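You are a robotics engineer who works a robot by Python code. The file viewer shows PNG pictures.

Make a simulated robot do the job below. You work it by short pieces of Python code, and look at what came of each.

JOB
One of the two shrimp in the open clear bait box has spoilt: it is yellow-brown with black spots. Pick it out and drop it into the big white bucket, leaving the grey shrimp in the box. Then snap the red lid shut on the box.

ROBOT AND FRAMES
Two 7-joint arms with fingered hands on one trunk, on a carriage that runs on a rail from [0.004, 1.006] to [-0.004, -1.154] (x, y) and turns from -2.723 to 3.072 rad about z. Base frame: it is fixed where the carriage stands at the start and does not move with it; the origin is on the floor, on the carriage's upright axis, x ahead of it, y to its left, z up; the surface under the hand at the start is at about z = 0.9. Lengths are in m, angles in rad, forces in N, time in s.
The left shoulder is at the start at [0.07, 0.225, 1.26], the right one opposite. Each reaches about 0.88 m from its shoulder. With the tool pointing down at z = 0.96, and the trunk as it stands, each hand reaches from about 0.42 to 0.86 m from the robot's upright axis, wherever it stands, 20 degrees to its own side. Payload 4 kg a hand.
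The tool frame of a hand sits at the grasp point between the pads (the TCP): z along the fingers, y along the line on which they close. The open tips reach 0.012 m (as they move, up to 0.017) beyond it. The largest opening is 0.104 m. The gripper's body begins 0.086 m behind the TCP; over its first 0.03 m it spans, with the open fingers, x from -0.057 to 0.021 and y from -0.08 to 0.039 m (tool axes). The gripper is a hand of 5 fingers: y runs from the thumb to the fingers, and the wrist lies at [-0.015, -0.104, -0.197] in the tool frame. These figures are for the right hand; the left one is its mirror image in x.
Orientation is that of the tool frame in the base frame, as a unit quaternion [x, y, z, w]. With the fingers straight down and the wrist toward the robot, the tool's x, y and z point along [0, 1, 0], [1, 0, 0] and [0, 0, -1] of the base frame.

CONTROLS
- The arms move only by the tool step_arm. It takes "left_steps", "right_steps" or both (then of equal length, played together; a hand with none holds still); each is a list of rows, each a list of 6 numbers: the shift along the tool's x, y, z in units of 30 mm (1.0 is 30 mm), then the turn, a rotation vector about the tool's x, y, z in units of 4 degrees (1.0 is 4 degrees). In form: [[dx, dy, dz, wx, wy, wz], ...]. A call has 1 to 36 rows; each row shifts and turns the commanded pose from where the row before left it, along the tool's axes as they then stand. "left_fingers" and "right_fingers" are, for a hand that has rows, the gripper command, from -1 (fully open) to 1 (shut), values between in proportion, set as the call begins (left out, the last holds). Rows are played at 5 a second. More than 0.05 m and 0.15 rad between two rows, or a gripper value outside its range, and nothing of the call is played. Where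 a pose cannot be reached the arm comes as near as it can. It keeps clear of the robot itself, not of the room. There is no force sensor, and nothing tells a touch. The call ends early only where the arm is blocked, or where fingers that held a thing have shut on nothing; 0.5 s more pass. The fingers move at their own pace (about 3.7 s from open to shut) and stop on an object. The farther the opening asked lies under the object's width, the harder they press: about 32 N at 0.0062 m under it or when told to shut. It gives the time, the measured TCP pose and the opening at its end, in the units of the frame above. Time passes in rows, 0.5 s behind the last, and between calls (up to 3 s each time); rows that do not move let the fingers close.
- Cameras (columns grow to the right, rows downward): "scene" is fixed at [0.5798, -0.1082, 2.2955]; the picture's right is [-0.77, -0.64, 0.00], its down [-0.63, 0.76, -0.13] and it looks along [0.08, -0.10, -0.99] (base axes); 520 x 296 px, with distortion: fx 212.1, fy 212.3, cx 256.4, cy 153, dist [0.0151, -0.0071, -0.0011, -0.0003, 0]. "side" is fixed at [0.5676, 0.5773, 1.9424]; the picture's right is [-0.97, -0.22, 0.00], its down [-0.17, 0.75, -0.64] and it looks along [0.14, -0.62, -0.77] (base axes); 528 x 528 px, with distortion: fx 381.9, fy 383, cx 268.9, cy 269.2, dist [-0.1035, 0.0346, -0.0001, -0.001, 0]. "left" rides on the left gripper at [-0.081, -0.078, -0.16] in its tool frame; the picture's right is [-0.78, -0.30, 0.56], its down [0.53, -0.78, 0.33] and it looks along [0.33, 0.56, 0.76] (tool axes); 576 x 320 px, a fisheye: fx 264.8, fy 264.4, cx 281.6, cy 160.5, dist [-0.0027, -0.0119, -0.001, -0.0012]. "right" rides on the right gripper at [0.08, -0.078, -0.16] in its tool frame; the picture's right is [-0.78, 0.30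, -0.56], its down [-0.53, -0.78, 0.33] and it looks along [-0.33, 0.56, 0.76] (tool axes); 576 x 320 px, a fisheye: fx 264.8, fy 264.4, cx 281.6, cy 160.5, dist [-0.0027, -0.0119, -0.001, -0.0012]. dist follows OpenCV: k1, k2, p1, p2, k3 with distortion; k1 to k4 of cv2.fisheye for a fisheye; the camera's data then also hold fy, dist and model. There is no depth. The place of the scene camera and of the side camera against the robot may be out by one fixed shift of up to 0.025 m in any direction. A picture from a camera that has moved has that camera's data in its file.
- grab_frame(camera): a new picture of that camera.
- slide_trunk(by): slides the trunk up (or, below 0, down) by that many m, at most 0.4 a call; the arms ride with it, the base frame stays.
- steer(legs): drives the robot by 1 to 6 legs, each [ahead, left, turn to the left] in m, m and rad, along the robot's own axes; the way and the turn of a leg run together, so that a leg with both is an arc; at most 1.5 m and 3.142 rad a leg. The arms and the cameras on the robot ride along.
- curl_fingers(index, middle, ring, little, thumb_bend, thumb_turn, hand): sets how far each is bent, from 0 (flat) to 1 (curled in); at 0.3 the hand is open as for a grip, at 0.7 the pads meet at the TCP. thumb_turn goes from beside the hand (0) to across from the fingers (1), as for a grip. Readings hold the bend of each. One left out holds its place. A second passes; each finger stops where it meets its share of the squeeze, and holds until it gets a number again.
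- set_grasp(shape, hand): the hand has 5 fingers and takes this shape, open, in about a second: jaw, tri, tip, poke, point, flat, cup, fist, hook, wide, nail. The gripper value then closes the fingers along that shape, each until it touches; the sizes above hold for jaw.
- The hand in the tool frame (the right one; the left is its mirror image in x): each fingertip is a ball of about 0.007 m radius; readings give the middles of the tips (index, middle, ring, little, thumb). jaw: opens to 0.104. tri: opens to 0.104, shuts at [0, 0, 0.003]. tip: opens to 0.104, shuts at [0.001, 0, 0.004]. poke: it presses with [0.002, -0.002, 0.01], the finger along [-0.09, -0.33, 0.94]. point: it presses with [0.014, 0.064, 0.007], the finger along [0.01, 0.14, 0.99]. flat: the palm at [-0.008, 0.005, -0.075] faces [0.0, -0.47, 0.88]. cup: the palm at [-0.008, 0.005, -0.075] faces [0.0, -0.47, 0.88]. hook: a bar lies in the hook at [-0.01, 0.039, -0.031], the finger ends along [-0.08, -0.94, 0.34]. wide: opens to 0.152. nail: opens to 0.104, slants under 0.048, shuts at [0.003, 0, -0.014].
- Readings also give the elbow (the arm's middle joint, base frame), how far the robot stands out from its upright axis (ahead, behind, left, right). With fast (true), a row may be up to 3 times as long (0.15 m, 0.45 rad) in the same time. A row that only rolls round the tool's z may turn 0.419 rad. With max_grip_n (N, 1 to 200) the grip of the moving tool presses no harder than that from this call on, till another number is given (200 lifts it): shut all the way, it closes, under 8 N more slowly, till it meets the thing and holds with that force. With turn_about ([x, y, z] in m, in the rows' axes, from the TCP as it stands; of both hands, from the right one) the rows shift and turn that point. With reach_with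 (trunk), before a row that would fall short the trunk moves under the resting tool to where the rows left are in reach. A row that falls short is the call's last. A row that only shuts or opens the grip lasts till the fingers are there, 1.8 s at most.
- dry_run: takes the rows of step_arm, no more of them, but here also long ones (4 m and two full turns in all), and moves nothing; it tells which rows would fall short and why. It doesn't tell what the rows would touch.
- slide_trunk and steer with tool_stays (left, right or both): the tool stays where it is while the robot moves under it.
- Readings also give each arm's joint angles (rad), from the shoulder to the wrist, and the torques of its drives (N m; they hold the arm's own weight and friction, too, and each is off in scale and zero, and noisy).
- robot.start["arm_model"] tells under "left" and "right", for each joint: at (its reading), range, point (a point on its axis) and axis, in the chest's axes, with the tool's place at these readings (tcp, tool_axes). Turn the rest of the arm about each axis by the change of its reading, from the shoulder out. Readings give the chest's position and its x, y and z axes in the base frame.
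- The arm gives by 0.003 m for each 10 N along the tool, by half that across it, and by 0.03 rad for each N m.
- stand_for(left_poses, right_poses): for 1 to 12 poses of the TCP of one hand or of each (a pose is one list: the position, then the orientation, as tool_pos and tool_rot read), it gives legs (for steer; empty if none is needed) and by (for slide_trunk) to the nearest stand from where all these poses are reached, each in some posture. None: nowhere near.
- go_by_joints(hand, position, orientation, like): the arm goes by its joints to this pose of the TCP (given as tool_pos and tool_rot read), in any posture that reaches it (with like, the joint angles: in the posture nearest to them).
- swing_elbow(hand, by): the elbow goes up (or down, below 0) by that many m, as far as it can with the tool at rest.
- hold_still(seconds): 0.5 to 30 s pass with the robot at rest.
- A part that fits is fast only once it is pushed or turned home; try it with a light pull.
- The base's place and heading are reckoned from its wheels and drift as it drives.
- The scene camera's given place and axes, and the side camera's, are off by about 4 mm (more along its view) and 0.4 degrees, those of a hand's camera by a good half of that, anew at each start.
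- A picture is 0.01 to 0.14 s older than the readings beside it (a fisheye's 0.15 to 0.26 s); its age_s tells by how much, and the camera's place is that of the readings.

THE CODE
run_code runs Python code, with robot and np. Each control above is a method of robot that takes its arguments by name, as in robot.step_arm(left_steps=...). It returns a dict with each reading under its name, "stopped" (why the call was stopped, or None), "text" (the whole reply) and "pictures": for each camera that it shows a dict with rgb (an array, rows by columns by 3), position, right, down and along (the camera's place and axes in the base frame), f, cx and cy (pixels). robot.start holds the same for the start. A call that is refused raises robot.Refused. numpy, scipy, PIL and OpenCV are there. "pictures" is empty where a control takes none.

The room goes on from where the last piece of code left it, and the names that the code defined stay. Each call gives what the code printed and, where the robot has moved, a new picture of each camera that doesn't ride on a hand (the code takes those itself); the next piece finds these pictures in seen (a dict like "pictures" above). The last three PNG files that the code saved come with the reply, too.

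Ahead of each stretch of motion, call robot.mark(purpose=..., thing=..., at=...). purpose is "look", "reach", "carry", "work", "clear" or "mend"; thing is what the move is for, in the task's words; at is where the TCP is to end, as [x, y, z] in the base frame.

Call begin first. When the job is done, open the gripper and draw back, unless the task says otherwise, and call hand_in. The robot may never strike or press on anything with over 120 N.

Request:
begin()

```text
The code runs in /workdir/runs/start0.
time: 0.0
left_tool_pos: [0.5197, 0.338, 1.3443]
left_tool_rot: [0.707, 0.707, -0.001, 0.001]
left_width: 0.1036
left_shape: jaw
left_bend: [0.3, 0.3, 0.3, 0.3, 0.3, 0.97]
left_fingertips: [[-0.0062, 0.058, 0.0027], [0.011, 0.0591, 0.0044], [0.0272, 0.0599, 0.0002], [0.043, 0.0568, -0.0193], [-0.0002, -0.0595, 0.0022]]
left_joint angles: [1.82, 1.037, -0.986, 1.709, 1.401, -1.831, 0.593]
left_joint torques: [11.38, -4.52, 6.36, -1.07, -0.32, 0.58, 0.03]
left_elbow: [0.2473, 0.5101, 1.3185]
right_tool_pos: [0.6091, -0.1385, 1.3724]
right_tool_rot: [0.707, 0.707, 0.0, 0.0]
right_width: 0.1041
right_shape: jaw
right_bend: [0.3, 0.3, 0.3, 0.3, 0.3, 0.97]
right_fingertips: [[0.0056, 0.0573, 0.0023], [-0.0112, 0.0588, 0.0041], [-0.0275, 0.0599, -0.0002], [-0.0431, 0.0565, -0.0193], [-0.0003, -0.0589, 0.0023]]
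right_joint angles: [2.128, 0.52, -1.468, 1.36, -1.66, 1.611, -2.307]
right_joint torques: [16.22, -1.64, 7.75, -1.4, -0.51, -0.57, -0.07]
right_elbow: [0.3267, -0.3791, 1.4207]
trunk travel left (down, up): [-0.755, 0.185]
robot x, y, heading: [-0.0005, 0.0001, -0.001]
stands out: [0.685, 0.228, 1.227, 1.374]
chest position: [-0.0006, 0.0004, 1.2595]
chest axes: [[1.0, 0.0, 0.0], [0.0, 1.0, 0.0], [0.0, 0.0, 1.0]]
at 0 s; pictures: scene, side
```

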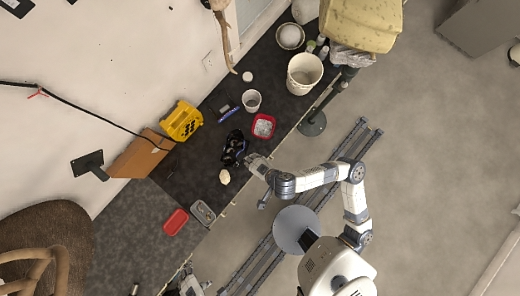

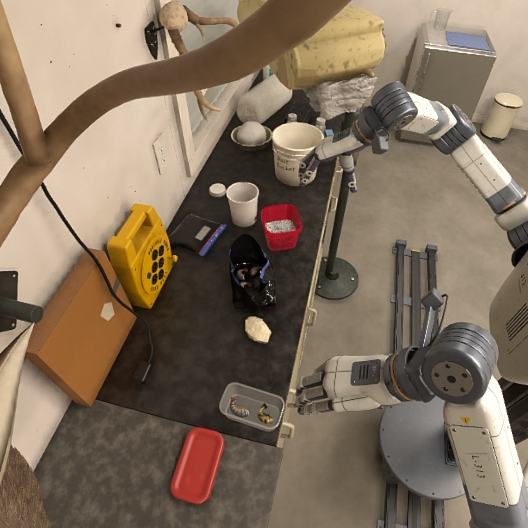

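```python
import cv2, json
from PIL import Image
print(robot.start.keys())
print(robot.start['text'] if 'text' in robot.start else '')
print(robot.start['arm_model'])
P={}
for c in ['scene','side','left','right']:
    r=robot.grab_frame(camera=c)
    P[c]=r['pictures'][c]
    print(c,{k:v for k,v in P[c].items() if k!='rgb'})
def save(name,img,s=1,box=None):
    im=Image.fromarray(img)
    if box: im=im.crop(box)
    im=im.resize((int(im.width*s),int(im.height*s)),Image.BICUBIC)
    im.save(name)
save('a.png',P['side']['rgb'],5,(150,350,330,520))
save('b.png',P['left']['rgb'],2)
save('c.png',P['right']['rgb'],2)
```

```text
dict_keys(['stopped', 'text', 'time', 'left_tool_pos', 'left_tool_rot', 'left_width', 'left_shape', 'left_bend', 'left_fingertips', 'left_joint angles', 'left_joint torques', 'left_elbow', 'right_tool_pos', 'right_tool_rot', 'right_width', 'right_shape', 'right_bend', 'right_fingertips', 'right_joint angles', 'right_joint torques', 'right_elbow', 'trunk travel left (down, up)', 'robot x, y, heading', 'stands out', 'chest position', 'chest axes', 'pictures', 'arm_model'])
time: 0.0
left_tool_pos: [0.5197, 0.338, 1.3443]
left_tool_rot: [0.707, 0.707, -0.001, 0.001]
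left_width: 0.1036
left_shape: jaw
left_bend: [0.3, 0.3, 0.3, 0.3, 0.3, 0.97]
left_fingertips: [[-0.0062, 0.058, 0.0027], [0.011, 0.0591, 0.0044], [0.0272, 0.0599, 0.0002], [0.043, 0.0568, -0.0193], [-0.0002, -0.0595, 0.0022]]
left_joint angles: [1.82, 1.037, -0.986, 1.709, 1.401, -1.831, 0.593]
left_joint torques: [11.38, -4.52, 6.36, -1.07, -0.32, 0.58, 0.03]
left_elbow: [0.2473, 0.5101, 1.3185]
right_tool_pos: [0.6091, -0.1385, 1.3724]
right_tool_rot: [0.707, 0.707, 0.0, 0.0]
right_width: 0.1041
right_shape: jaw
right_bend: [0.3, 0.3, 0.3, 0.3, 0.3, 0.97]
right_fingertips: [[0.0056, 0.0573, 0.0023], [-0.0112, 0.0588, 0.0041], [-0.0275, 0.0599, -0.0002], [-0.0431, 0.0565, -0.0193], [-0.0003, -0.0589, 0.0023]]
right_joint angles: [2.128, 0.52, -1.468, 1.36, -1.66, 1.611, -2.307]
right_joint torques: [16.22, -1.64, 7.75, -1.4, -0.51, -0.57, -0.07]
right_elbow: [0.3267, -0.3791, 1.4207]
trunk travel left (down, up): [-0.755, 0.185]
robot x, y, heading: [-0.0005, 0.0001, -0.001]
stands out: [0.685, 0.228, 1.227, 1.374]
chest position: [-0.0006, 0.0004, 1.2595]
chest axes: [[1.0, 0.0, 0.0], [0.0, 1.0, 0.0], [0.0, 0.0, 1.0]]
{'left': {'at': [1.81985, 1.03638, -0.98629, 1.70885, 1.40202, -1.83033, 0.59324], 'range': [[-1.15192, 2.96706], [-0.40143, 2.56563], [-2.56563, 2.56563], [0.03491, 2.51327], [-2.86234, 2.86234], [-2.00713, 2.00713], [-3.00197, 3.00197]], 'point': [[0.07, 0.155, 0.0], [0.07, 0.225, 0.0], [0.1203, 0.3128, 0.0128], [0.249, 0.5091, 0.0569], [0.3101, 0.4698, 0.1318], [0.4159, 0.3524, 0.2814], [0.449, 0.3524, 0.2375]], 'axis': [[0.0, -1.0, 0.0], [-0.2465, 0.0, 0.9691], [-0.4936, -0.8606, -0.1255], [0.6658, -0.281, -0.6912], [-0.4863, 0.5392, -0.6876], [-0.446, -0.8299, -0.3353], [-0.6015, 0.0005, 0.7989]], 'slides': [False, False, False, False, False, False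, False], 'tcp': [0.5203, 0.3373, 0.0841], 'tool_axes': [[-0.0007, 1.0, -0.0012], [1.0, 0.0007, -0.0004], [-0.0004, -0.0012, -1.0]]}, 'right': {'at': [2.12703, 0.52081, -1.46817, 1.36014, -1.65928, 1.61042, -2.30767], 'range': [[-1.15192, 2.96706], [-0.40143, 2.56563], [-2.56563, 2.56563], [0.03491, 2.51327], [-2.86234, 2.86234], [-2.00713, 2.00713], [-3.00197, 3.00197]], 'point': [[0.07, -0.155, 0.0], [0.07, -0.225, 0.0], [0.1451, -0.2758, 0.0467], [0.3277, -0.3769, 0.1627], [0.3931, -0.3145, 0.2149], [0.5045, -0.1536, 0.3099], [0.5376, -0.1536, 0.266]], 'axis': [[0.0, -1.0, 0.0], [0.528, 0.0, -0.8492], [0.7366, -0.4976, 0.458], [-0.5686, -0.0889, 0.8178], [0.5122, 0.7397, 0.4365], [-0.591, 0.6723, -0.4459], [0.6025, 0.0003, -0.7981]], 'slides': [False, False, False, False, False, False, False], 'tcp': [0.6091, -0.1385, 0.1127], 'tool_axes': [[0.0002, 1.0, 0.0005], [1.0, -0.0002, 0.0009], [0.0009, 0.0005, -1.0]]}}
scene {'position': array([ 0.5798, -0.1082,  2.2955]), 'right': array([-0.7703, -0.6376,  0.    ]), 'down': array([-0.6325,  0.7641, -0.1268]), 'along': array([ 0.0808, -0.0976, -0.9919]), 'f': 212.1, 'cx': 256.4, 'cy': 153.0, 'fy': 212.3, 'dist': array([ 0.0151, -0.0071, -0.0011, -0.0003,  0.    ]), 'model': 'radial', 'age_s': 0.046}
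side {'position': array([0.5676, 0.5773, 1.9424]), 'right': array([-0.975 , -0.2222,  0.    ]), 'down': array([-0.1712,  0.7514, -0.6372]), 'along': array([ 0.1416, -0.6213, -0.7707]), 'f': 381.9, 'cx': 268.9, 'cy': 269.2, 'fy': 383.0, 'dist': array([-1.035e-01,  3.460e-02, -1.000e-04, -1.000e-03,  0.000e+00]), 'model': 'radial', 'age_s': 0.03}
left {'position': array([0.442 , 0.2567, 1.5044]), 'right': array([-0.2958, -0.7761, -0.5569]), 'down': array([-0.7774,  0.5345, -0.3318]), 'along': array([ 0.5552,  0.3348, -0.7614]), 'f': 264.8, 'cx': 281.6, 'cy': 160.5, 'fy': 264.4, 'dist': array([-0.0027, -0.0119, -0.001 , -0.0012]), 'model': 'fisheye', 'age_s': 0.181}
right {'position': array([ 0.5306, -0.0577,  1.5312]), 'right': array([ 0.2959, -0.7758,  0.5572]), 'down': array([-0.7767, -0.5349, -0.3324]), 'along': array([ 0.5559, -0.3344, -0.761 ]), 'f': 264.8, 'cx': 281.6, 'cy': 160.5, 'fy': 264.4, 'dist': array([-0.0027, -0.0119, -0.001 , -0.0012]), 'model': 'fisheye', 'age_s': 0.194}
at 0 s; pictures: a.png, b.png, c.png
```

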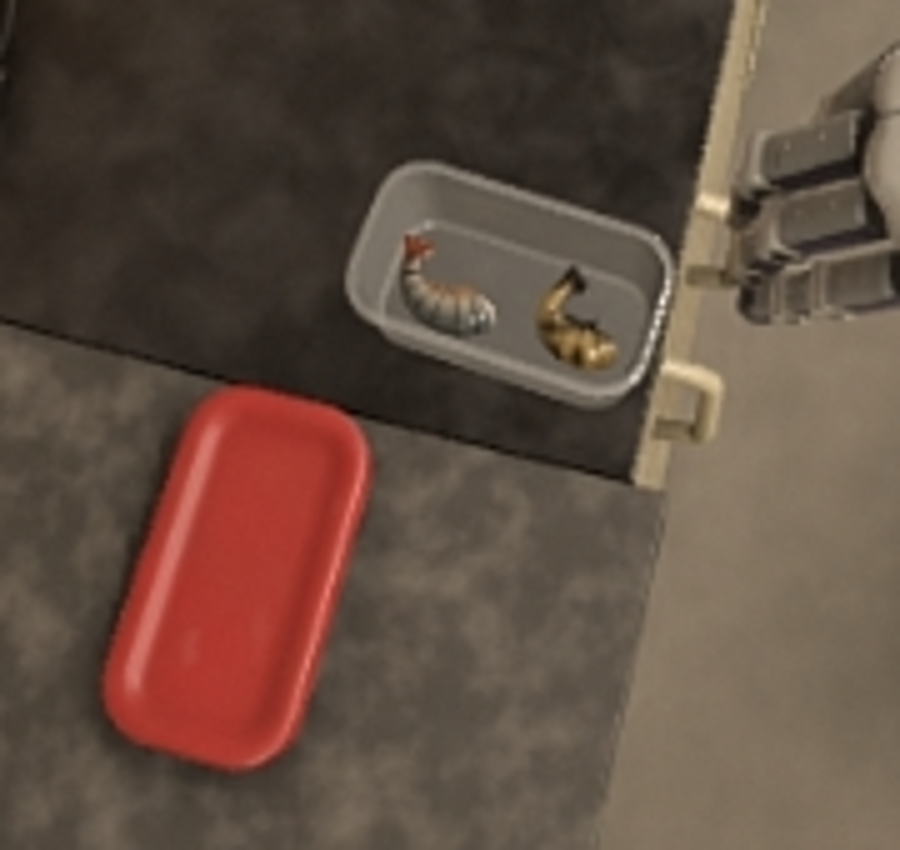

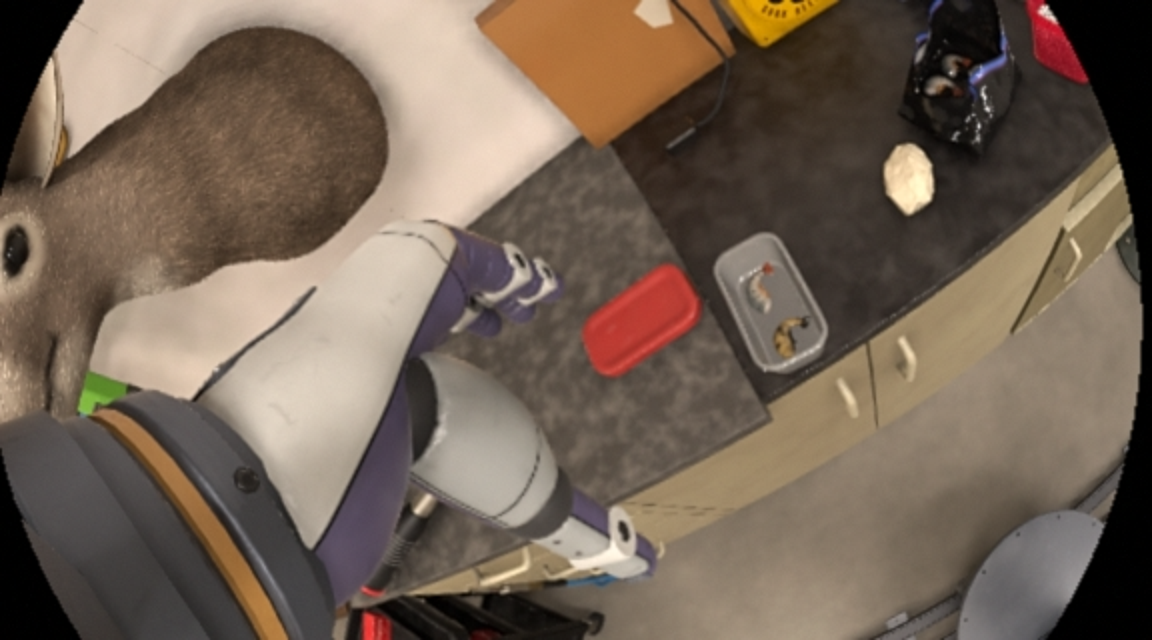

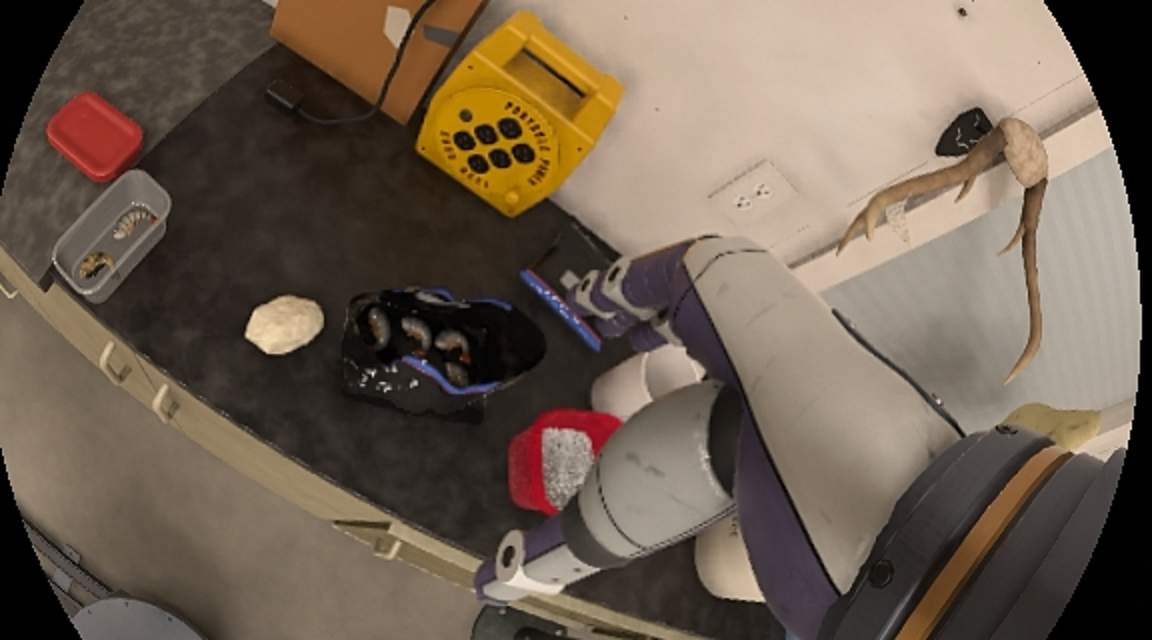

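```python
from scipy.spatial.transform import Rotation as Rot
from scipy.optimize import least_squares
def camR(c):
    R=np.array([c['right'],c['down'],c['along']],float)
    u,s,vt=np.linalg.svd(R); return u@vt
def proj(c,X):
    X=np.atleast_2d(np.array(X,float))
    p=(X-c['position'])@camR(c).T
    d=c['dist']
    if c['model']=='fisheye':
        r=np.hypot(p[:,0],p[:,1]); th=np.arctan2(r,p[:,2])
        td=th*(1+d[0]*th**2+d[1]*th**4+d[2]*th**6+d[3]*th**8)
        x=p[:,0]/np.maximum(r,1e-12)*td; y=p[:,1]/np.maximum(r,1e-12)*td
    else:
        a=p[:,0]/p[:,2]; b=p[:,1]/p[:,2]; r2=a*a+b*b
        k=1+d[0]*r2+d[1]*r2**2+d[4]*r2**3
        x=a*k+2*d[2]*a*b+d[3]*(r2+2*a*a); y=b*k+d[2]*(r2+2*b*b)+2*d[3]*a*b
    return np.c_[c['f']*x+c['cx'],c['fy']*y+c['cy']]
def ray(c,uv):
    K=np.array([[c['f'],0,c['cx']],[0,c['fy'],c['cy']],[0,0,1]])
    if c['model']=='fisheye':
        x=(uv[0]-c['cx'])/c['f']; y=(uv[1]-c['cy'])/c['fy']; td=np.hypot(x,y); th=td; d=c['dist']
        for i in range(30): th=td/(1+d[0]*th**2+d[1]*th**4+d[2]*th**6+d[3]*th**8)
        v=np.array([x/td*np.sin(th),y/td*np.sin(th),np.cos(th)])
    else:
        q=cv2.undistortPointsIter(np.array([[uv]],float),K,np.array(c['dist']),None,None,(3,50,1e-9))[0,0]
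        v=np.array([q[0],q[1],1.]); v/=np.linalg.norm(v)
    return camR(c).T@v
def onz(c,uv,z):
    v=ray(c,uv); return c['position']+v*(z-c['position'][2])/v[2]
def tri(obs):
    A=np.zeros((3,3));b=np.zeros(3)
    for c,uv in obs:
        v=ray(c,uv);M=np.eye(3)-np.outer(v,v);A+=M;b+=M@c['position']
    X=np.linalg.solve(A,b)
    return X,[np.round(proj(c,X)[0]-uv,1) for c,uv in obs]
def ortho(c,z,xr,yr,res=0.0005,grid=0.02):
    # image: up=+x, left=+y
    xs=np.arange(xr[1],xr[0],-res); ys=np.arange(yr[1],yr[0],-res)
    X,Y=np.meshgrid(xs,ys,indexing='ij')
    uv=proj(c,np.c_[X.ravel(),Y.ravel(),np.full(X.size,z)]).astype(np.float32)
    im=cv2.remap(c['rgb'],uv[:,0].reshape(X.shape),uv[:,1].reshape(X.shape),cv2.INTER_CUBIC).copy()
    if grid:
        ov=im.copy()
        for x in np.arange(np.ceil(xr[0]/grid)*grid,xr[1],grid):
            r=int(round((xr[1]-x)/res)); cv2.line(ov,(0,r),(im.shape[1],r),(0,255,255),1)
        for y in np.arange(np.ceil(yr[0]/grid)*grid,yr[1],grid):
            r=int(round((yr[1]-y)/res)); cv2.line(ov,(r,0),(r,im.shape[0]),(0,255,255),1)
        im=cv2.addWeighted(im,0.8,ov,0.2,0)
        for x in np.arange(np.ceil(xr[0]/grid)*grid,xr[1],grid):
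            r=int(round((xr[1]-x)/res)); cv2.putText(im,'%.2f'%x,(0,r),0,0.35,(0,255,255),1)
        for y in np.arange(np.ceil(yr[0]/grid)*grid,yr[1],grid):
            r=int(round((yr[1]-y)/res)); cv2.putText(im,'%.2f'%y,(r,10),0,0.35,(0,255,255),1)
    return im
for k in ['side','scene','left','right']:
    pass
ims=[ortho(P[k],0.9,(0.5,0.92),(0.1,0.56),0.0008,0.04) for k in ['side','scene','left','right']]
save('a.png',np.vstack([np.hstack(ims[:2]),np.hstack(ims[2:])]))
save('b.png',P['scene']['rgb'],4,(140,0,420,260))
save('c.png',P['side']['rgb'],4,(180,0,440,260))
```

```text
at 0 s; pictures: a.png, b.png, c.png
```

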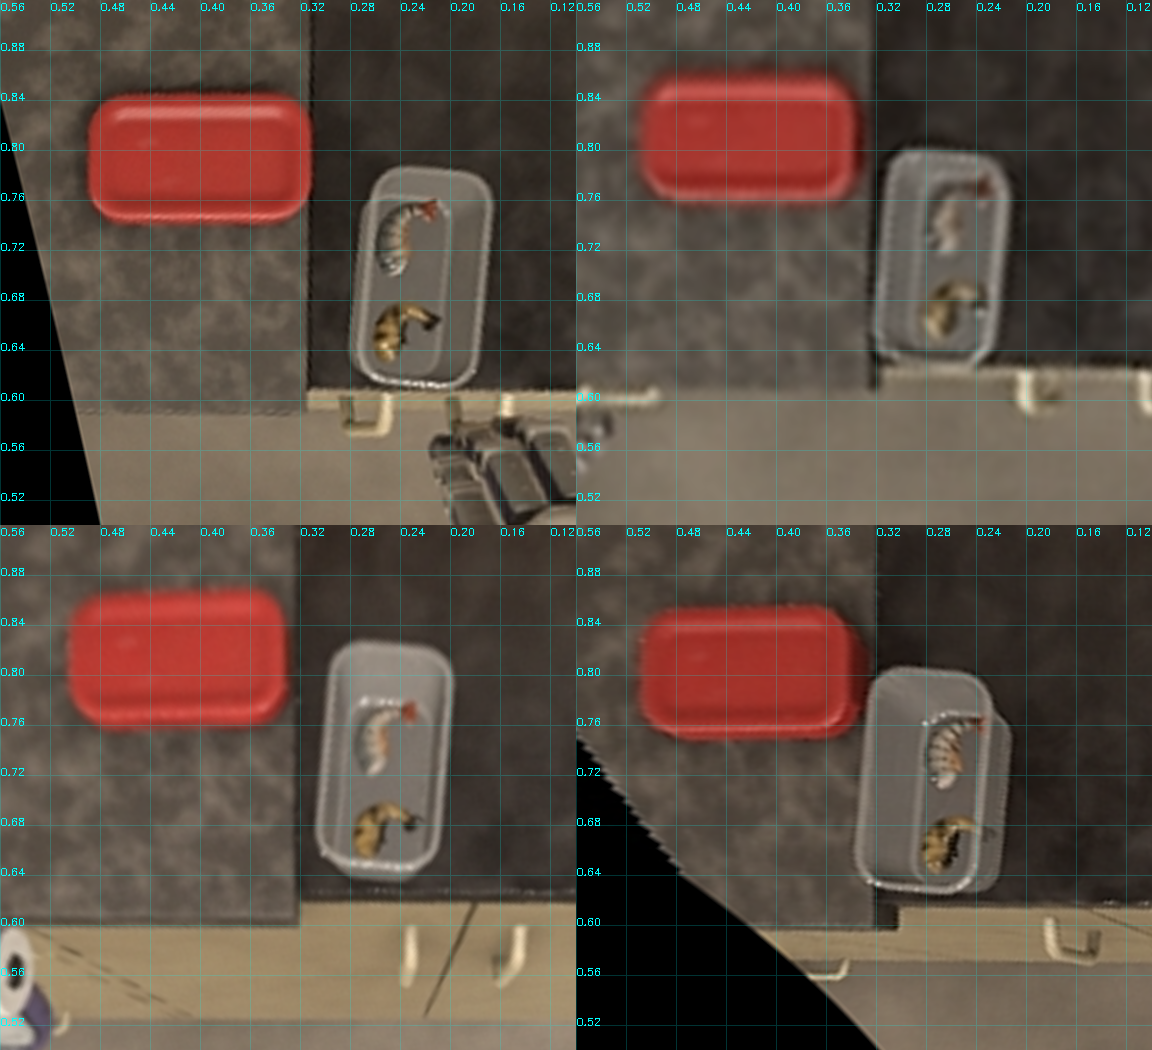

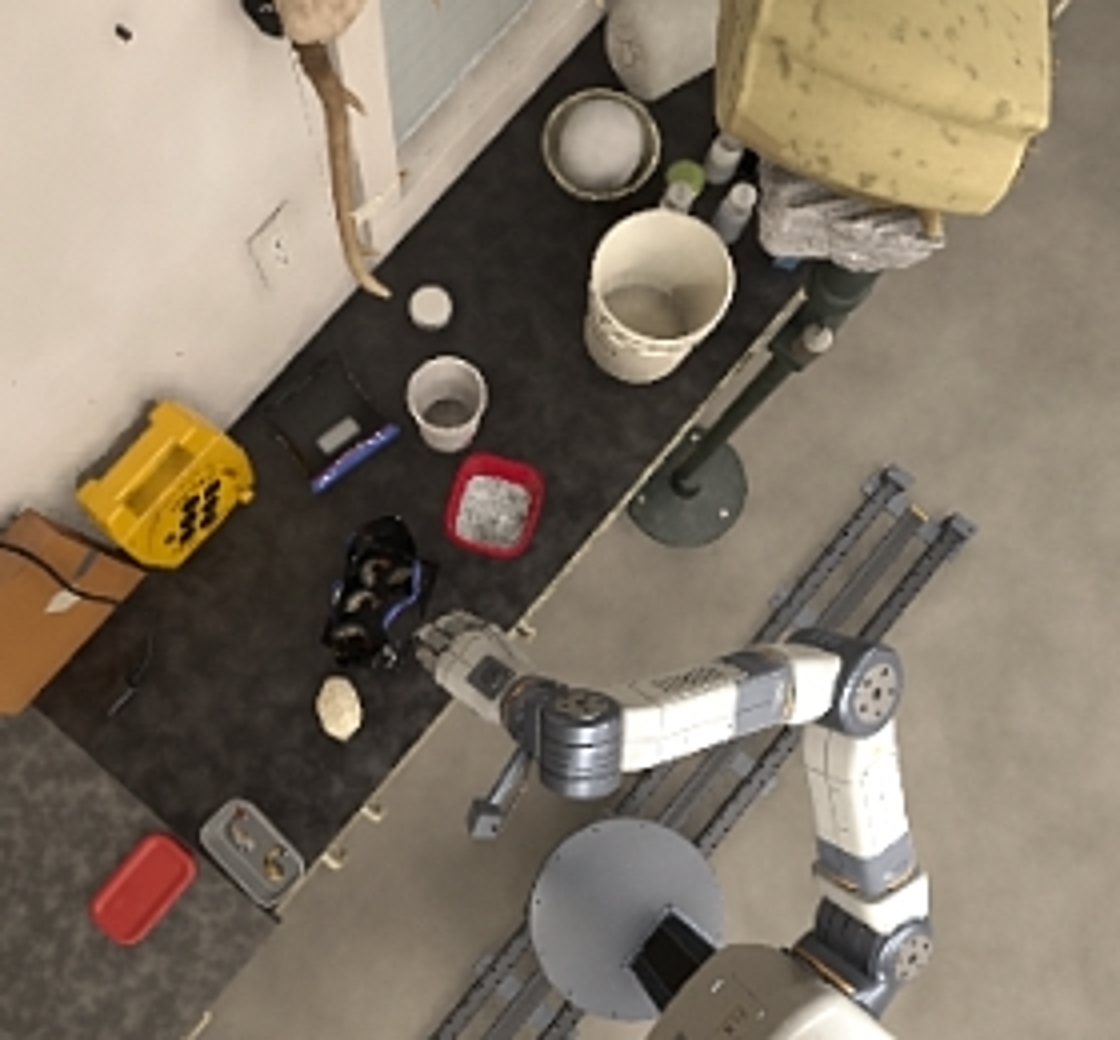

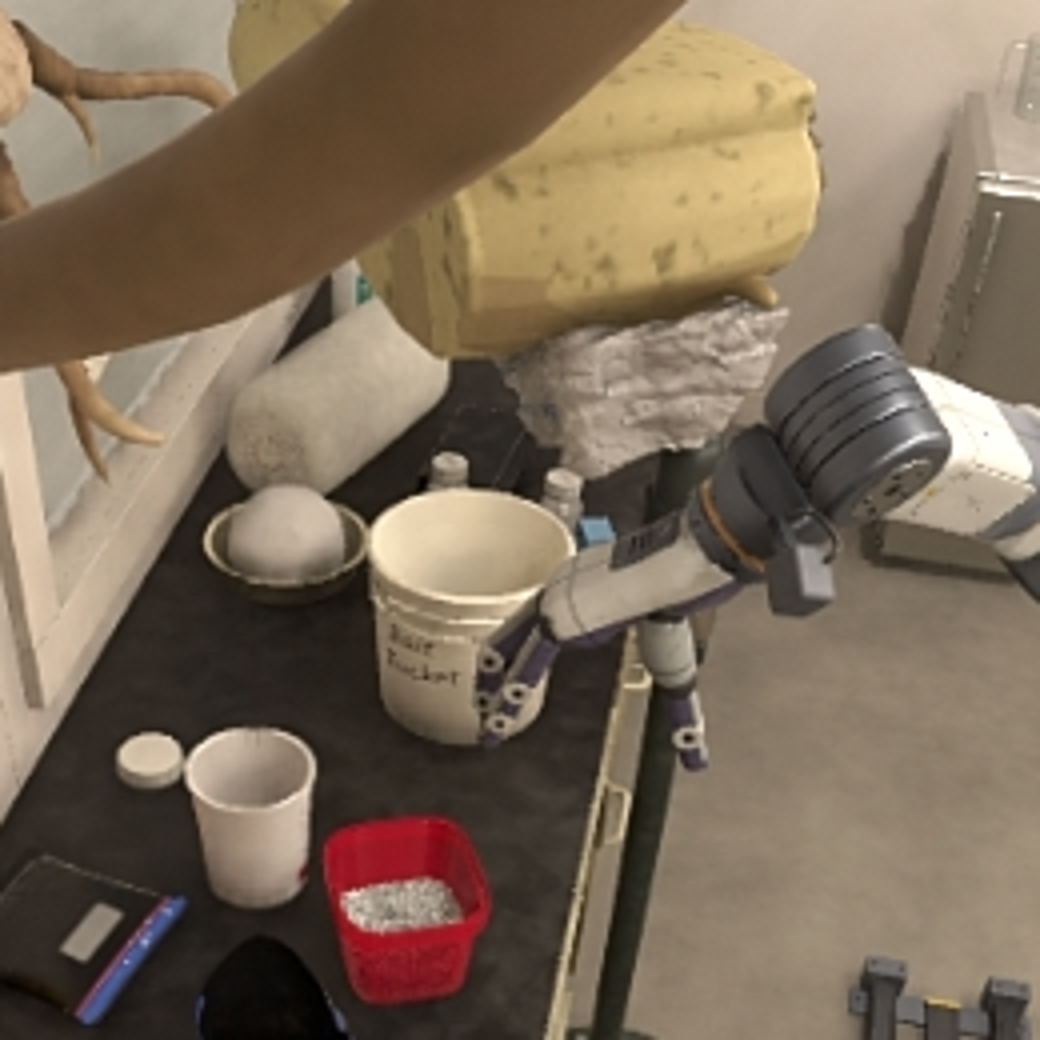

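```python
def o2uv(k,px,py,ox,oy):
    return proj(P[k],[0.92-(py-oy)*0.0008,0.56-(px-ox)*0.0008,0.9])[0]
off={'side':(0,0),'scene':(576,0),'left':(0,525),'right':(576,525)}
feats={'greytail':{'side':(430,210),'scene':(984,187),'left':(410,712),'right':(979,725)},
'greyhead':{'side':(393,270),'scene':(946,247),'left':(375,768),'right':(943,781)},
'badhead':{'side':(386,355),'scene':(938,332),'left':(366,851),'right':(934,866)},
'lidc':{'side':(200,159),'scene':(750,139),'left':(178,659),'right':(748,672)},
'corner':{'side':(307,411),'scene':(871,390),'left':(298,918),'right':(873,929)}}
FO={}
for n,f in feats.items():
    FO[n]={k:o2uv(k,*v,*off[k]) for k,v in f.items()}
    for cs in [('left','right'),('side','scene'),('left','right','scene')]:
        X,e=tri([(P[k],FO[n][k]) for k in cs]); print(n,cs,X.round(4),e)
def s4(x,y): return np.array([180+(x+.5)/4-.5,(y+.5)/4-.5])
def c4(x,y): return np.array([140+(x+.5)/4-.5,(y+.5)/4-.5])
for n,a,b in [('bucket',s4(472,545),c4(662,275)),('cup',s4(251,769),c4(447,392)),('cap',s4(150,757),c4(431,305)),('antler',s4(162,440),c4(389,295)),('motorhandle',s4(770,300),c4(935,235)),('ragcorner',s4(787,313),c4(942,243)),('motorcornerL',s4(455,355),c4(722,135)),('motorcornerR',s4(812,100),c4(1040,130)),('ball',s4(286,535),c4(602,140))]:
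    X,e=tri([(P['side'],a),(P['scene'],b)]); print(n,X.round(3),e)
```

```text
greytail ('left', 'right') [0.7576 0.2317 0.9165] [array([1.1, 0.9]), array([ 0.4, -1.4])]
greytail ('side', 'scene') [0.7569 0.2258 0.9278] [array([-3.5, -0.7]), array([1.3, 0.9])]
greytail ('left', 'right', 'scene') [0.7648 0.2332 0.906 ] [array([0.1, 0.9]), array([ 2.1, -1.7]), array([0.4, 0.6])]
greyhead ('left', 'right') [0.7133 0.2588 0.9182] [array([1.1, 1. ]), array([ 0.4, -1.4])]
greyhead ('side', 'scene') [0.7097 0.2553 0.93  ] [array([-3.5, -0.8]), array([1.2, 0.9])]
greyhead ('left', 'right', 'scene') [0.7177 0.2606 0.9116] [array([0.3, 0.9]), array([ 1.4, -1.8]), array([0.4, 0.3])]
badhead ('left', 'right') [0.6478 0.2655 0.9194] [array([1.4, 1.2]), array([ 0.5, -1.8])]
badhead ('side', 'scene') [0.6433 0.2613 0.9322] [array([-3.5, -0.8]), array([1.2, 0.9])]
badhead ('left', 'right', 'scene') [0.6506 0.2666 0.9147] [array([0.8, 1.1]), array([ 1.3, -2.1]), array([0.3, 0.3])]
lidc ('left', 'right') [0.7983 0.4115 0.9175] [array([1. , 0.8]), array([ 0.4, -1.2])]
lidc ('side', 'scene') [0.7943 0.4063 0.9343] [array([-3.5, -0.7]), array([1.2, 0.8])]
lidc ('left', 'right', 'scene') [0.8043 0.4162 0.9092] [array([0.1, 1. ]), array([ 1.2, -1.5]), array([0.5, 0.2])]
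corner ('left', 'right') [0.5996 0.3194 0.908 ] [array([1.2, 1.1]), array([ 0.4, -1.6])]
corner ('side', 'scene') [0.5992 0.3187 0.9169] [array([-3.2, -0.7]), array([1. , 0.9])]
corner ('left', 'right', 'scene') [0.6033 0.3223 0.9015] [array([0.1, 0.9]), array([ 1.3, -2.3]), array([0.7, 0.3])]
bucket [ 0.768 -0.795  1.114] [array([-1.7, -0.3]), array([0.9, 0.7])]
cup [ 0.913 -0.473  1.055] [array([-2. , -0.5]), array([1. , 0.7])]
cap [ 1.065 -0.607  0.938] [array([-1.5, -0.4]), array([0.8, 0.6])]
antler [ 0.944 -0.417  1.398] [array([-1.4, -0.5]), array([0.8, 0.6])]
motorhandle [ 0.514 -0.909  1.341] [array([-0.8, -0.1]), array([0.5, 0.4])]
ragcorner [ 0.498 -0.917  1.327] [array([-1.5, -0.1]), array([0.9, 0.7])]
motorcornerL [ 0.81  -0.923  1.248] [array([-0.6, -0.1]), array([0.3, 0.3])]
motorcornerR [ 0.509 -0.924  1.51 ] [array([-1., -0.]), array([0.7, 0.5])]
ball [ 1.019 -1.001  0.972] [array([-1. , -0.3]), array([0.6, 0.5])]
at 0 s; pictures: none, as the robot has not moved
```

```python
for n,uv in [('eye',(7,125)),('mouth',(25,195)),('chin',(40,205)),('throat',(52,155)),('neckbase',(190,75)),('neckbottom',(150,128))]:
    v=ray(P['left'],uv); print(n,v.round(3),[(P['left']['position']+v*(y-0.2567)/v[1]).round(2) for y in (0.5,0.6,0.7)])
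for n,uv in [('neckbase',(75,205)),('neckedge',(92,250)),('neckedge',(85,295))]:
    print(n,[onz(P['scene'],uv,z).round(2) for z in (1.2,1.3,1.4,1.5)])
print([onz(P['side'],(45,520),z).round(2) for z in (1.2,1.3,1.4,1.5)])
save('a.png',P['left']['rgb'],7,(280,100,430,210))
save('b.png',P['right']['rgb'],8,(0,35,120,165))
save('c.png',P['side']['rgb'],9,(285,90,405,200))
```

```text
eye [0.612 0.776 0.156] [array([0.63, 0.5 , 1.55]), array([0.71, 0.6 , 1.57]), array([0.79, 0.7 , 1.59])]
mouth [0.462 0.887 0.01 ] [array([0.57, 0.5 , 1.51]), array([0.62, 0.6 , 1.51]), array([0.67, 0.7 , 1.51])]
chin [ 0.448  0.892 -0.055] [array([0.56, 0.5 , 1.49]), array([0.61, 0.6 , 1.48]), array([0.66, 0.7 , 1.48])]
throat [ 0.597  0.8   -0.054] [array([0.62, 0.5 , 1.49]), array([0.7 , 0.6 , 1.48]), array([0.77, 0.7 , 1.47])]
neckbase [ 0.835  0.39  -0.388] [array([0.96, 0.5 , 1.26]), array([1.18, 0.6 , 1.16]), array([1.39, 0.7 , 1.06])]
neckbottom [ 0.716  0.598 -0.359] [array([0.73, 0.5 , 1.36]), array([0.85, 0.6 , 1.3 ]), array([0.97, 0.7 , 1.24])]
neckbase [array([1.2 , 0.57, 1.2 ]), array([1.14, 0.5 , 1.3 ]), array([1.09, 0.44, 1.4 ]), array([1.03, 0.38, 1.5 ])]
neckedge [array([0.98, 0.66, 1.2 ]), array([0.95, 0.59, 1.3 ]), array([0.91, 0.52, 1.4 ]), array([0.87, 0.45, 1.5 ])]
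neckedge [array([0.86, 0.83, 1.2 ]), array([0.84, 0.74, 1.3 ]), array([0.81, 0.66, 1.4 ]), array([0.79, 0.57, 1.5 ])]
[array([0.95, 0.6 , 1.2 ]), array([0.9, 0.6, 1.3]), array([0.85, 0.6 , 1.4 ]), array([0.8 , 0.59, 1.5 ])]
at 0 s; pictures: a.png, b.png, c.png
```

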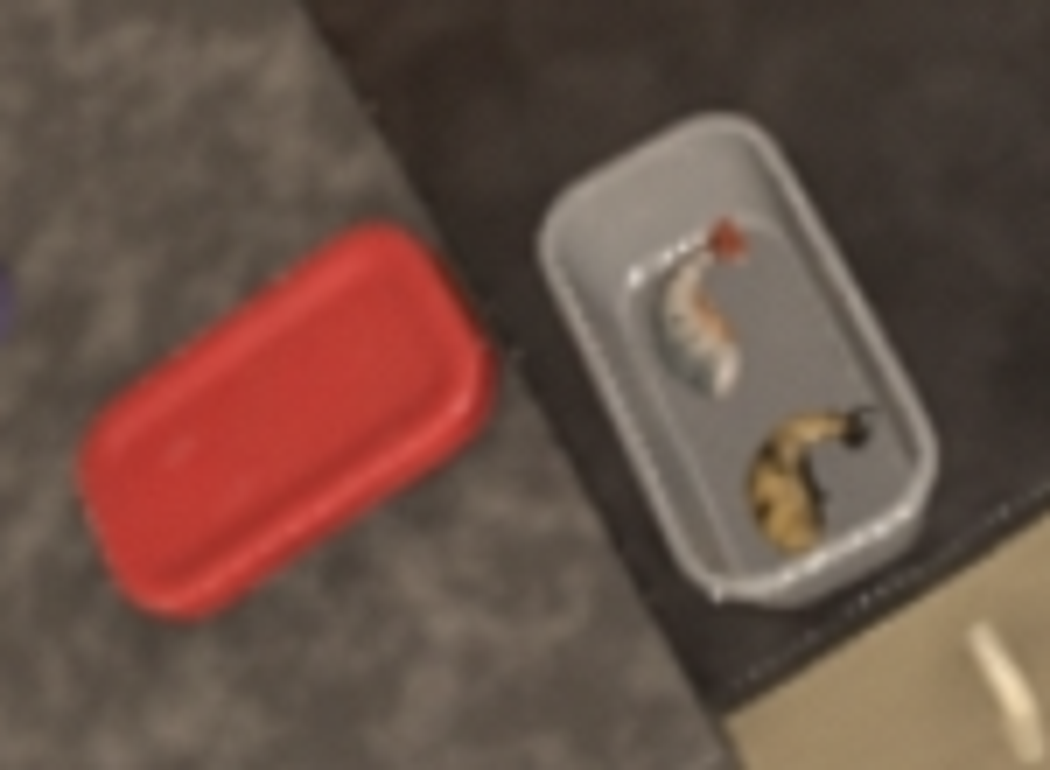

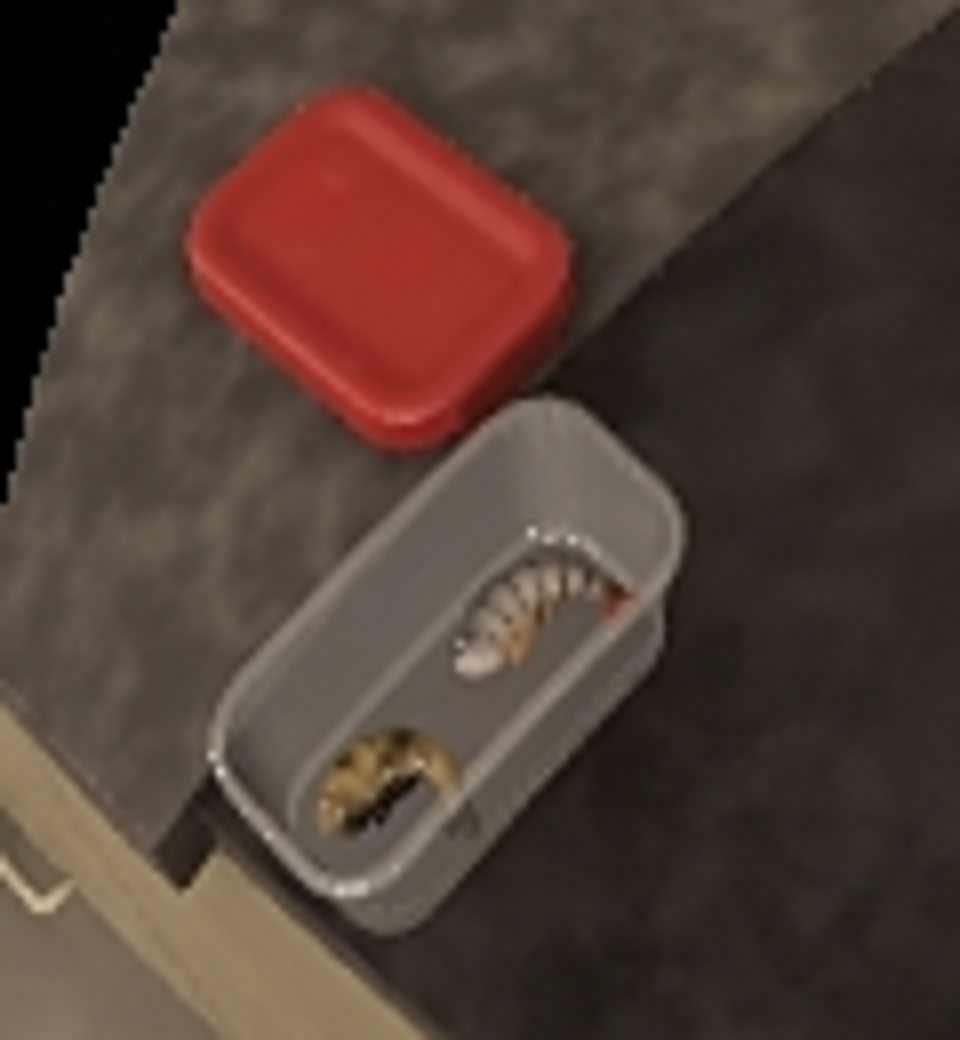

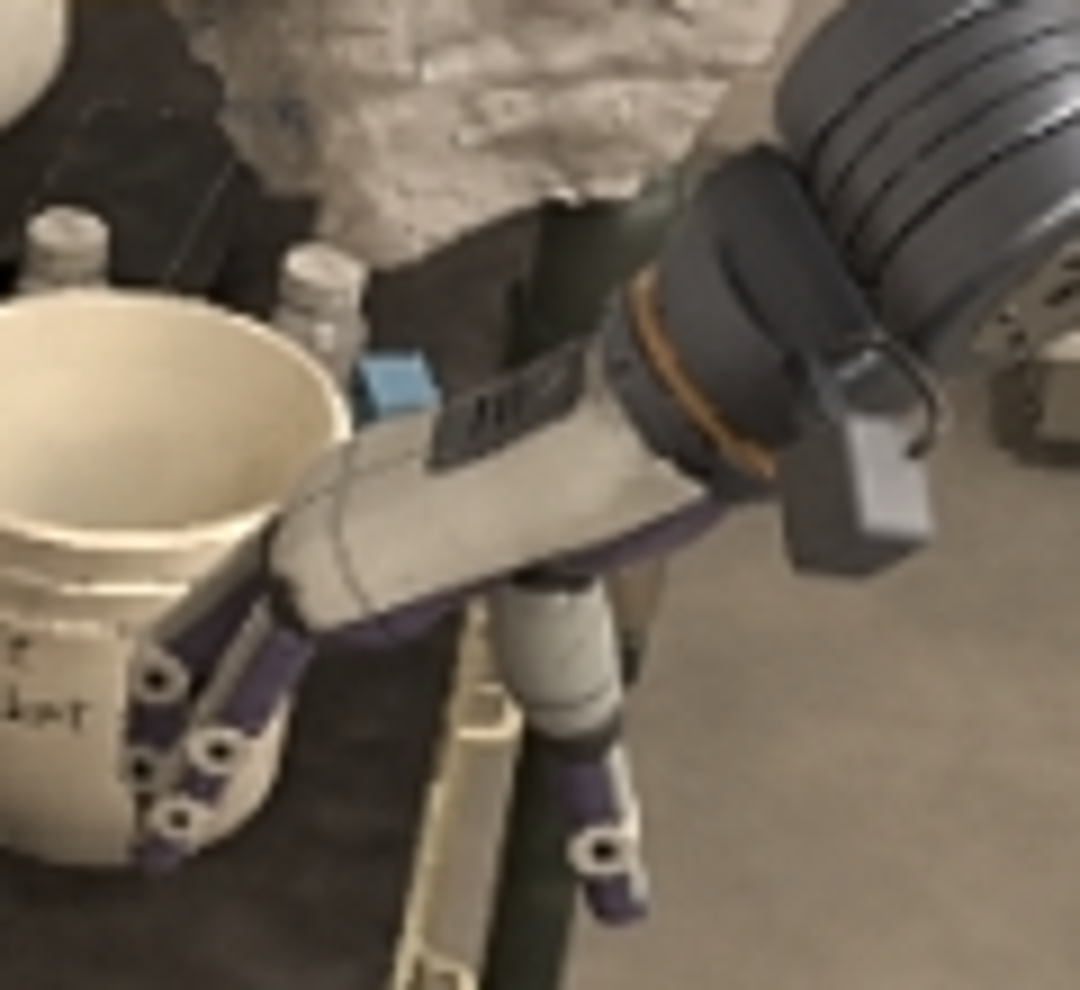

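```python
def up(pts,s,x0,y0): return [np.array([x0+(x+.5)/s-.5,y0+(y+.5)/s-.5]) for x,y in pts]
def sdf(p,cx,cy,yaw,L,W,r):
    d=p[:,:2]-[cx,cy]; c,s=np.cos(yaw),np.sin(yaw)
    q=np.abs(np.c_[d[:,0]*c+d[:,1]*s,-d[:,0]*s+d[:,1]*c])-[L/2-r,W/2-r]
    return np.linalg.norm(np.maximum(q,0),axis=1)+np.minimum(q.max(1),0)-r
def rrect(cx,cy,z,yaw,L,W,r,n=10,m=12):
    pts=[]
    cs=[(1,1),(-1,1),(-1,-1),(1,-1)]
    arcs=[np.array([[sx*(L/2-r)+r*np.cos(a),sy*(W/2-r)+r*np.sin(a)] for a in np.linspace(i*np.pi/2,(i+1)*np.pi/2,n)]) for i,(sx,sy) in enumerate(cs)]
    for i in range(4):
        pts+=list(arcs[i]); pts+=list(np.linspace(arcs[i][-1],arcs[(i+1)%4][0],m)[1:-1])
    p=np.array(pts); c,s=np.cos(yaw),np.sin(yaw)
    return np.c_[cx+p[:,0]*c-p[:,1]*s,cy+p[:,0]*s+p[:,1]*c,np.full(len(p),z)]
rim={'left':up([(545,250),(556,207),(620,162),(690,124),(730,119),(765,145),(815,235),(875,340),(925,430),(929,470),(905,510),(850,543),(790,577),(740,592),(705,582),(675,540),(625,430),(580,335)],7,280,100),
'right':up([(215,755),(235,690),(320,595),(420,490),(500,417),(545,400),(585,415),(635,458),(675,505),(679,545),(655,595),(560,685),(460,795),(390,870),(345,889),(305,872),(255,820)],8,0,35),
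'side':up([(352,280),(370,230),(395,180),(430,165),(500,184),(600,218),(650,238),(671,272),(660,320),(635,375),(595,394),(540,380),(450,348),(375,320)],5,150,350)}
dS=np.mean([tri([(P[k],FO[n][k]) for k in ('left','right')])[0]-onz(P['side'],FO[n]['side'],tri([(P[k],FO[n][k]) for k in ('left','right')])[0][2]) for n in FO],0); print(dS)
def res(p):
    out=[]
    for k,pts in rim.items():
        X=np.array([onz(P[k],u,p[2]) for u in pts])
        if k=='side': X=X+dS
        if k=='left': X=X-[p[7],0,0]
        if k=='right': X=X+[p[7],0,0]
        out+=list(sdf(X,p[0],p[1],*p[3:7]))
    return np.array(out)
f=least_squares(res,[0.7,0.25,0.96,-0.07,0.16,0.09,0.025,0.003]); print(f.x.round(4),np.std(f.fun))
box=f.x[:7]
# lid contours
def redcontour(c,seed):
    im=c['rgb'].astype(np.float32); s=4
    m=cv2.resize(im[...,0]-im[...,1],None,fx=s,fy=s,interpolation=cv2.INTER_CUBIC)
    u=proj(c,seed)[0]*s; th=(m[int(u[1]),int(u[0])]+10)/2
    cs,_=cv2.findContours((m>th).astype(np.uint8),cv2.RETR_EXTERNAL,cv2.CHAIN_APPROX_NONE)
    cc=[k for k in cs if cv2.pointPolygonTest(k,(float(u[0]),float(u[1])),False)>0][0][:,0]
    return (cc+.5)/s-.5
def sil(c,pts,cx,cy,z0,z1,yaw,L,W,r):
    V=np.array([ray(c,u) for u in pts]) if pts.shape[1]==2 else pts
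    return np.min([sdf(c['position']+V*((z-c['position'][2])/V[:,2])[:,None],cx,cy,yaw,L,W,r) for z in np.linspace(z0,z1,6)],0)
LC={k:np.array([ray(P[k],u) for u in redcontour(P[k],[0.8,0.41,0.917])[::8]]) for k in ['left','right','side']}
def res(p):
    out=[]
    for k,V in LC.items():
        d={'side':[p[8],p[9]],'left':[-p[7],0],'right':[p[7],0]}[k]
        out+=list(sil(P[k],V,p[0]-d[0],p[1]-d[1],0.906,p[2],*p[3:7]))
    return np.array(out)
f=least_squares(res,[0.8,0.41,0.92,1.57,0.17,0.1,0.025,0.003,dS[0],dS[1]]); print(f.x.round(4),np.std(f.fun))
```

```text
[0.01022716 0.00742515 0.        ]
[ 0.7017  0.2509  0.9609 -0.0937  0.1586  0.0868  0.0237  0.0038] 0.001926352844864699
[0.8033 0.4158 0.9083 1.5852 0.1718 0.103  0.0324 0.005  0.0118 0.0139] 0.0015163434674535915
at 0 s; pictures: none, as the robot has not moved
```

```python
AM=robot.start['arm_model']
def fk(h,q):
    m=AM[h]; R=np.eye(3); t=np.zeros(3); pts=[];ax=[]
    for i in range(7):
        p=np.array(m['point'][i]); a=np.array(m['axis'][i]); a=a/np.linalg.norm(a)
        pts.append(R@p+t); ax.append(R@a)
        Ri=Rot.from_rotvec(a*(q[i]-m['at'][i])).as_matrix()
        t=t+R@(p-Ri@p); R=R@Ri
    return R@np.array(m['tcp'])+t, R@np.array(m['tool_axes']).T, np.array(pts),np.array(ax)
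def ik(h,q,p,R):
    q=np.array(q,float); rg=np.array(AM[h]['range'])
    for i in range(400):
        pp,RR,pts,ax=fk(h,q)
        e=np.r_[p-pp,0.3*Rot.from_matrix(R@RR.T).as_rotvec()]
        if np.linalg.norm(e)<1e-4: break
        J=np.r_[np.cross(ax,pp-pts).T,0.3*ax.T]
        e1=e*min(1,0.01/np.linalg.norm(e))
        q=np.clip(q+J.T@np.linalg.solve(J@J.T+1e-4*np.eye(6),e1),rg[:,0],rg[:,1])
    return q,np.linalg.norm(e),pts
def Rdown(yaw_deg,tx=0,ty=0):
    a=np.radians(yaw_deg); y=np.array([np.cos(a),np.sin(a),0]); z=np.array([0,0,-1.]); x=np.cross(y,z)
    return np.c_[x,y,z]@Rot.from_euler('XY',[tx,ty],degrees=True).as_matrix()
def chk(h,q,yb,hd,zc,p,R):
    C=Rot.from_euler('z',hd).as_matrix(); c=np.array([0,yb,zc])
    q,e,pts=ik(h,q,C.T@(np.array(p)-c),C.T@R)
    print(h,p,'q',q.round(2),'e %.4f'%e,'elbow',(C@pts[3]+c).round(2),'wrist',(C@pts[5]+c).round(2)); return q
for yb,hd in [(0.1,0.45),(0.15,0.35)]:
    q=AM['right']['at']
    q=chk('right',q,yb,hd,1.26,[0.668,0.26,1.03],Rdown(60))
    q=chk('right',q,yb,hd,1.26,[0.668,0.26,0.915],Rdown(60))
    chk('right',q,yb,hd,1.26,[0.668,0.26,0.915],Rdown(80))
    q=chk('right',q,yb,hd,1.26,[0.70,0.1,1.2],Rdown(20))
    q=chk('right',q,-0.4,0.1,1.26,[0.76,-0.78,1.12],Rdown(-20))
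q=AM['left']['at']
q=chk('left',q,0.15,-0.3,1.26,[0.80,0.41,0.915],Rdown(0))
q=chk('left',q,0.15,-0.3,1.26,[0.70,0.25,0.965],Rdown(-95))
```

```text
right [0.668, 0.26, 1.03] q [ 1.51  0.68 -1.58  1.43 -1.73  0.88 -2.94] e 0.0000 elbow [ 0.5  -0.13  1.24] wrist [0.63 0.16 1.23]
right [0.668, 0.26, 0.915] q [ 1.34  0.63 -1.64  1.33 -1.83  0.69 -2.94] e 0.0000 elbow [ 0.49 -0.12  1.19] wrist [0.63 0.16 1.11]
right [0.668, 0.26, 0.915] q [ 1.2   0.56 -1.34  1.14 -1.56  0.88 -3.  ] e 0.1986 elbow [ 0.48 -0.1   1.16] wrist [0.67 0.16 1.12]
right [0.7, 0.1, 1.2] q [ 1.82  0.96 -1.51  1.63 -1.86  1.36 -2.36] e 0.0001 elbow [ 0.46 -0.22  1.31] wrist [0.61 0.05 1.4 ]
right [0.76, -0.78, 1.12] q [ 1.68  0.87 -1.58  1.09 -1.96  1.17 -2.41] e 0.0000 elbow [ 0.35 -0.84  1.29] wrist [ 0.66 -0.76  1.32]
right [0.668, 0.26, 1.03] q [ 1.61  0.64 -1.74  1.42 -1.58  0.79 -3.  ] e 0.0091 elbow [ 0.47 -0.12  1.27] wrist [0.63 0.16 1.23]
right [0.668, 0.26, 0.915] q [ 1.53  0.56 -1.96  1.32 -1.57  0.52 -3.  ] e 0.0106 elbow [ 0.48 -0.09  1.24] wrist [0.63 0.16 1.11]
right [0.668, 0.26, 0.915] q [ 1.18  0.51 -1.29  1.1  -1.55  0.94 -3.  ] e 0.2308 elbow [ 0.46 -0.08  1.15] wrist [0.67 0.16 1.12]
right [0.7, 0.1, 1.2] q [ 2.13  0.89 -1.96  1.59 -1.64  1.11 -2.41] e 0.0000 elbow [ 0.42 -0.21  1.37] wrist [0.61 0.05 1.4 ]
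right [0.76, -0.78, 1.12] q [ 1.92  0.83 -2.05  1.09 -1.71  1.   -2.35] e 0.0000 elbow [ 0.35 -0.83  1.33] wrist [ 0.66 -0.76  1.32]
left [0.8, 0.41, 0.915] q [ 1.13  0.93 -1.27  1.08  1.03 -0.82  0.58] e 0.0000 elbow [0.4  0.54 1.17] wrist [0.7  0.42 1.11]
left [0.7, 0.25, 0.965] q [ 1.19  0.76 -1.12  1.    1.85 -1.33 -1.26] e 0.0000 elbow [0.43 0.48 1.17] wrist [0.72 0.35 1.16]
at 0 s; pictures: none, as the robot has not moved
```

```python
for yb,hd in [(0.0,0.4),(0.0,0.5),(0.0,0.6),(-0.1,0.6)]:
    print(yb,hd)
    q=AM['right']['at']
    q=chk('right',q,yb,hd,1.26,[0.668,0.26,1.03],Rdown(55))
    q=chk('right',q,yb,hd,1.26,[0.668,0.26,0.915],Rdown(55))
    chk('right',q,yb,hd,1.26,[0.668,0.26,0.915],Rdown(70))
print(robot.stand_for(right_poses=[[0.668,0.26,0.915]+list(Rot.from_matrix(Rdown(55)).as_quat())])['text'])
```

```text
0.0 0.4
right [0.668, 0.26, 1.03] q [ 1.52  0.3  -1.59  1.1  -1.79  0.9  -2.82] e 0.0000 elbow [ 0.49 -0.13  1.24] wrist [0.62 0.17 1.23]
right [0.668, 0.26, 0.915] q [ 1.35  0.25 -1.64  0.98 -1.86  0.72 -2.85] e 0.0000 elbow [ 0.48 -0.11  1.19] wrist [0.62 0.17 1.11]
right [0.668, 0.26, 0.915] q [ 1.32  0.22 -1.56  0.85 -1.57  0.75 -3.  ] e 0.1202 elbow [ 0.47 -0.1   1.18] wrist [0.65 0.16 1.11]
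0.0 0.5
right [0.668, 0.26, 1.03] q [ 1.53  0.47 -1.61  1.24 -1.83  0.9  -2.74] e 0.0001 elbow [ 0.51 -0.13  1.25] wrist [0.62 0.17 1.23]
right [0.668, 0.26, 0.915] q [ 1.36  0.42 -1.67  1.14 -1.93  0.72 -2.72] e 0.0000 elbow [ 0.5  -0.12  1.19] wrist [0.62 0.17 1.11]
right [0.668, 0.26, 0.915] q [ 1.36  0.41 -1.66  1.03 -1.57  0.68 -3.  ] e 0.0799 elbow [ 0.5  -0.12  1.19] wrist [0.65 0.16 1.11]
0.0 0.6
right [0.668, 0.26, 1.03] q [ 1.54  0.64 -1.62  1.37 -1.86  0.9  -2.66] e 0.0000 elbow [ 0.53 -0.14  1.25] wrist [0.62 0.17 1.23]
right [0.668, 0.26, 0.915] q [ 1.37  0.59 -1.68  1.27 -1.98  0.71 -2.63] e 0.0000 elbow [ 0.52 -0.13  1.2 ] wrist [0.62 0.17 1.11]
right [0.668, 0.26, 0.915] q [ 1.42  0.58 -1.77  1.17 -1.57  0.61 -3.  ] e 0.0469 elbow [ 0.52 -0.12  1.21] wrist [0.65 0.16 1.11]
-0.1 0.6
right [0.668, 0.26, 1.03] q [ 1.53  0.32 -1.6   0.99 -1.81  0.9  -2.75] e 0.0000 elbow [ 0.51 -0.13  1.25] wrist [0.62 0.17 1.23]
right [0.668, 0.26, 0.915] q [ 1.36  0.26 -1.64  0.85 -1.87  0.72 -2.77] e 0.0000 elbow [ 0.49 -0.12  1.19] wrist [0.62 0.17 1.11]
right [0.668, 0.26, 0.915] q [ 1.33  0.24 -1.57  0.73 -1.57  0.72 -3.  ] e 0.0967 elbow [ 0.49 -0.11  1.18] wrist [0.65 0.16 1.11]
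legs: [[0.0003, 0.0714, 0.0], [0.0, 0.0, 0.524]]
by: -0.1
at 0 s; pictures: scene, side
```

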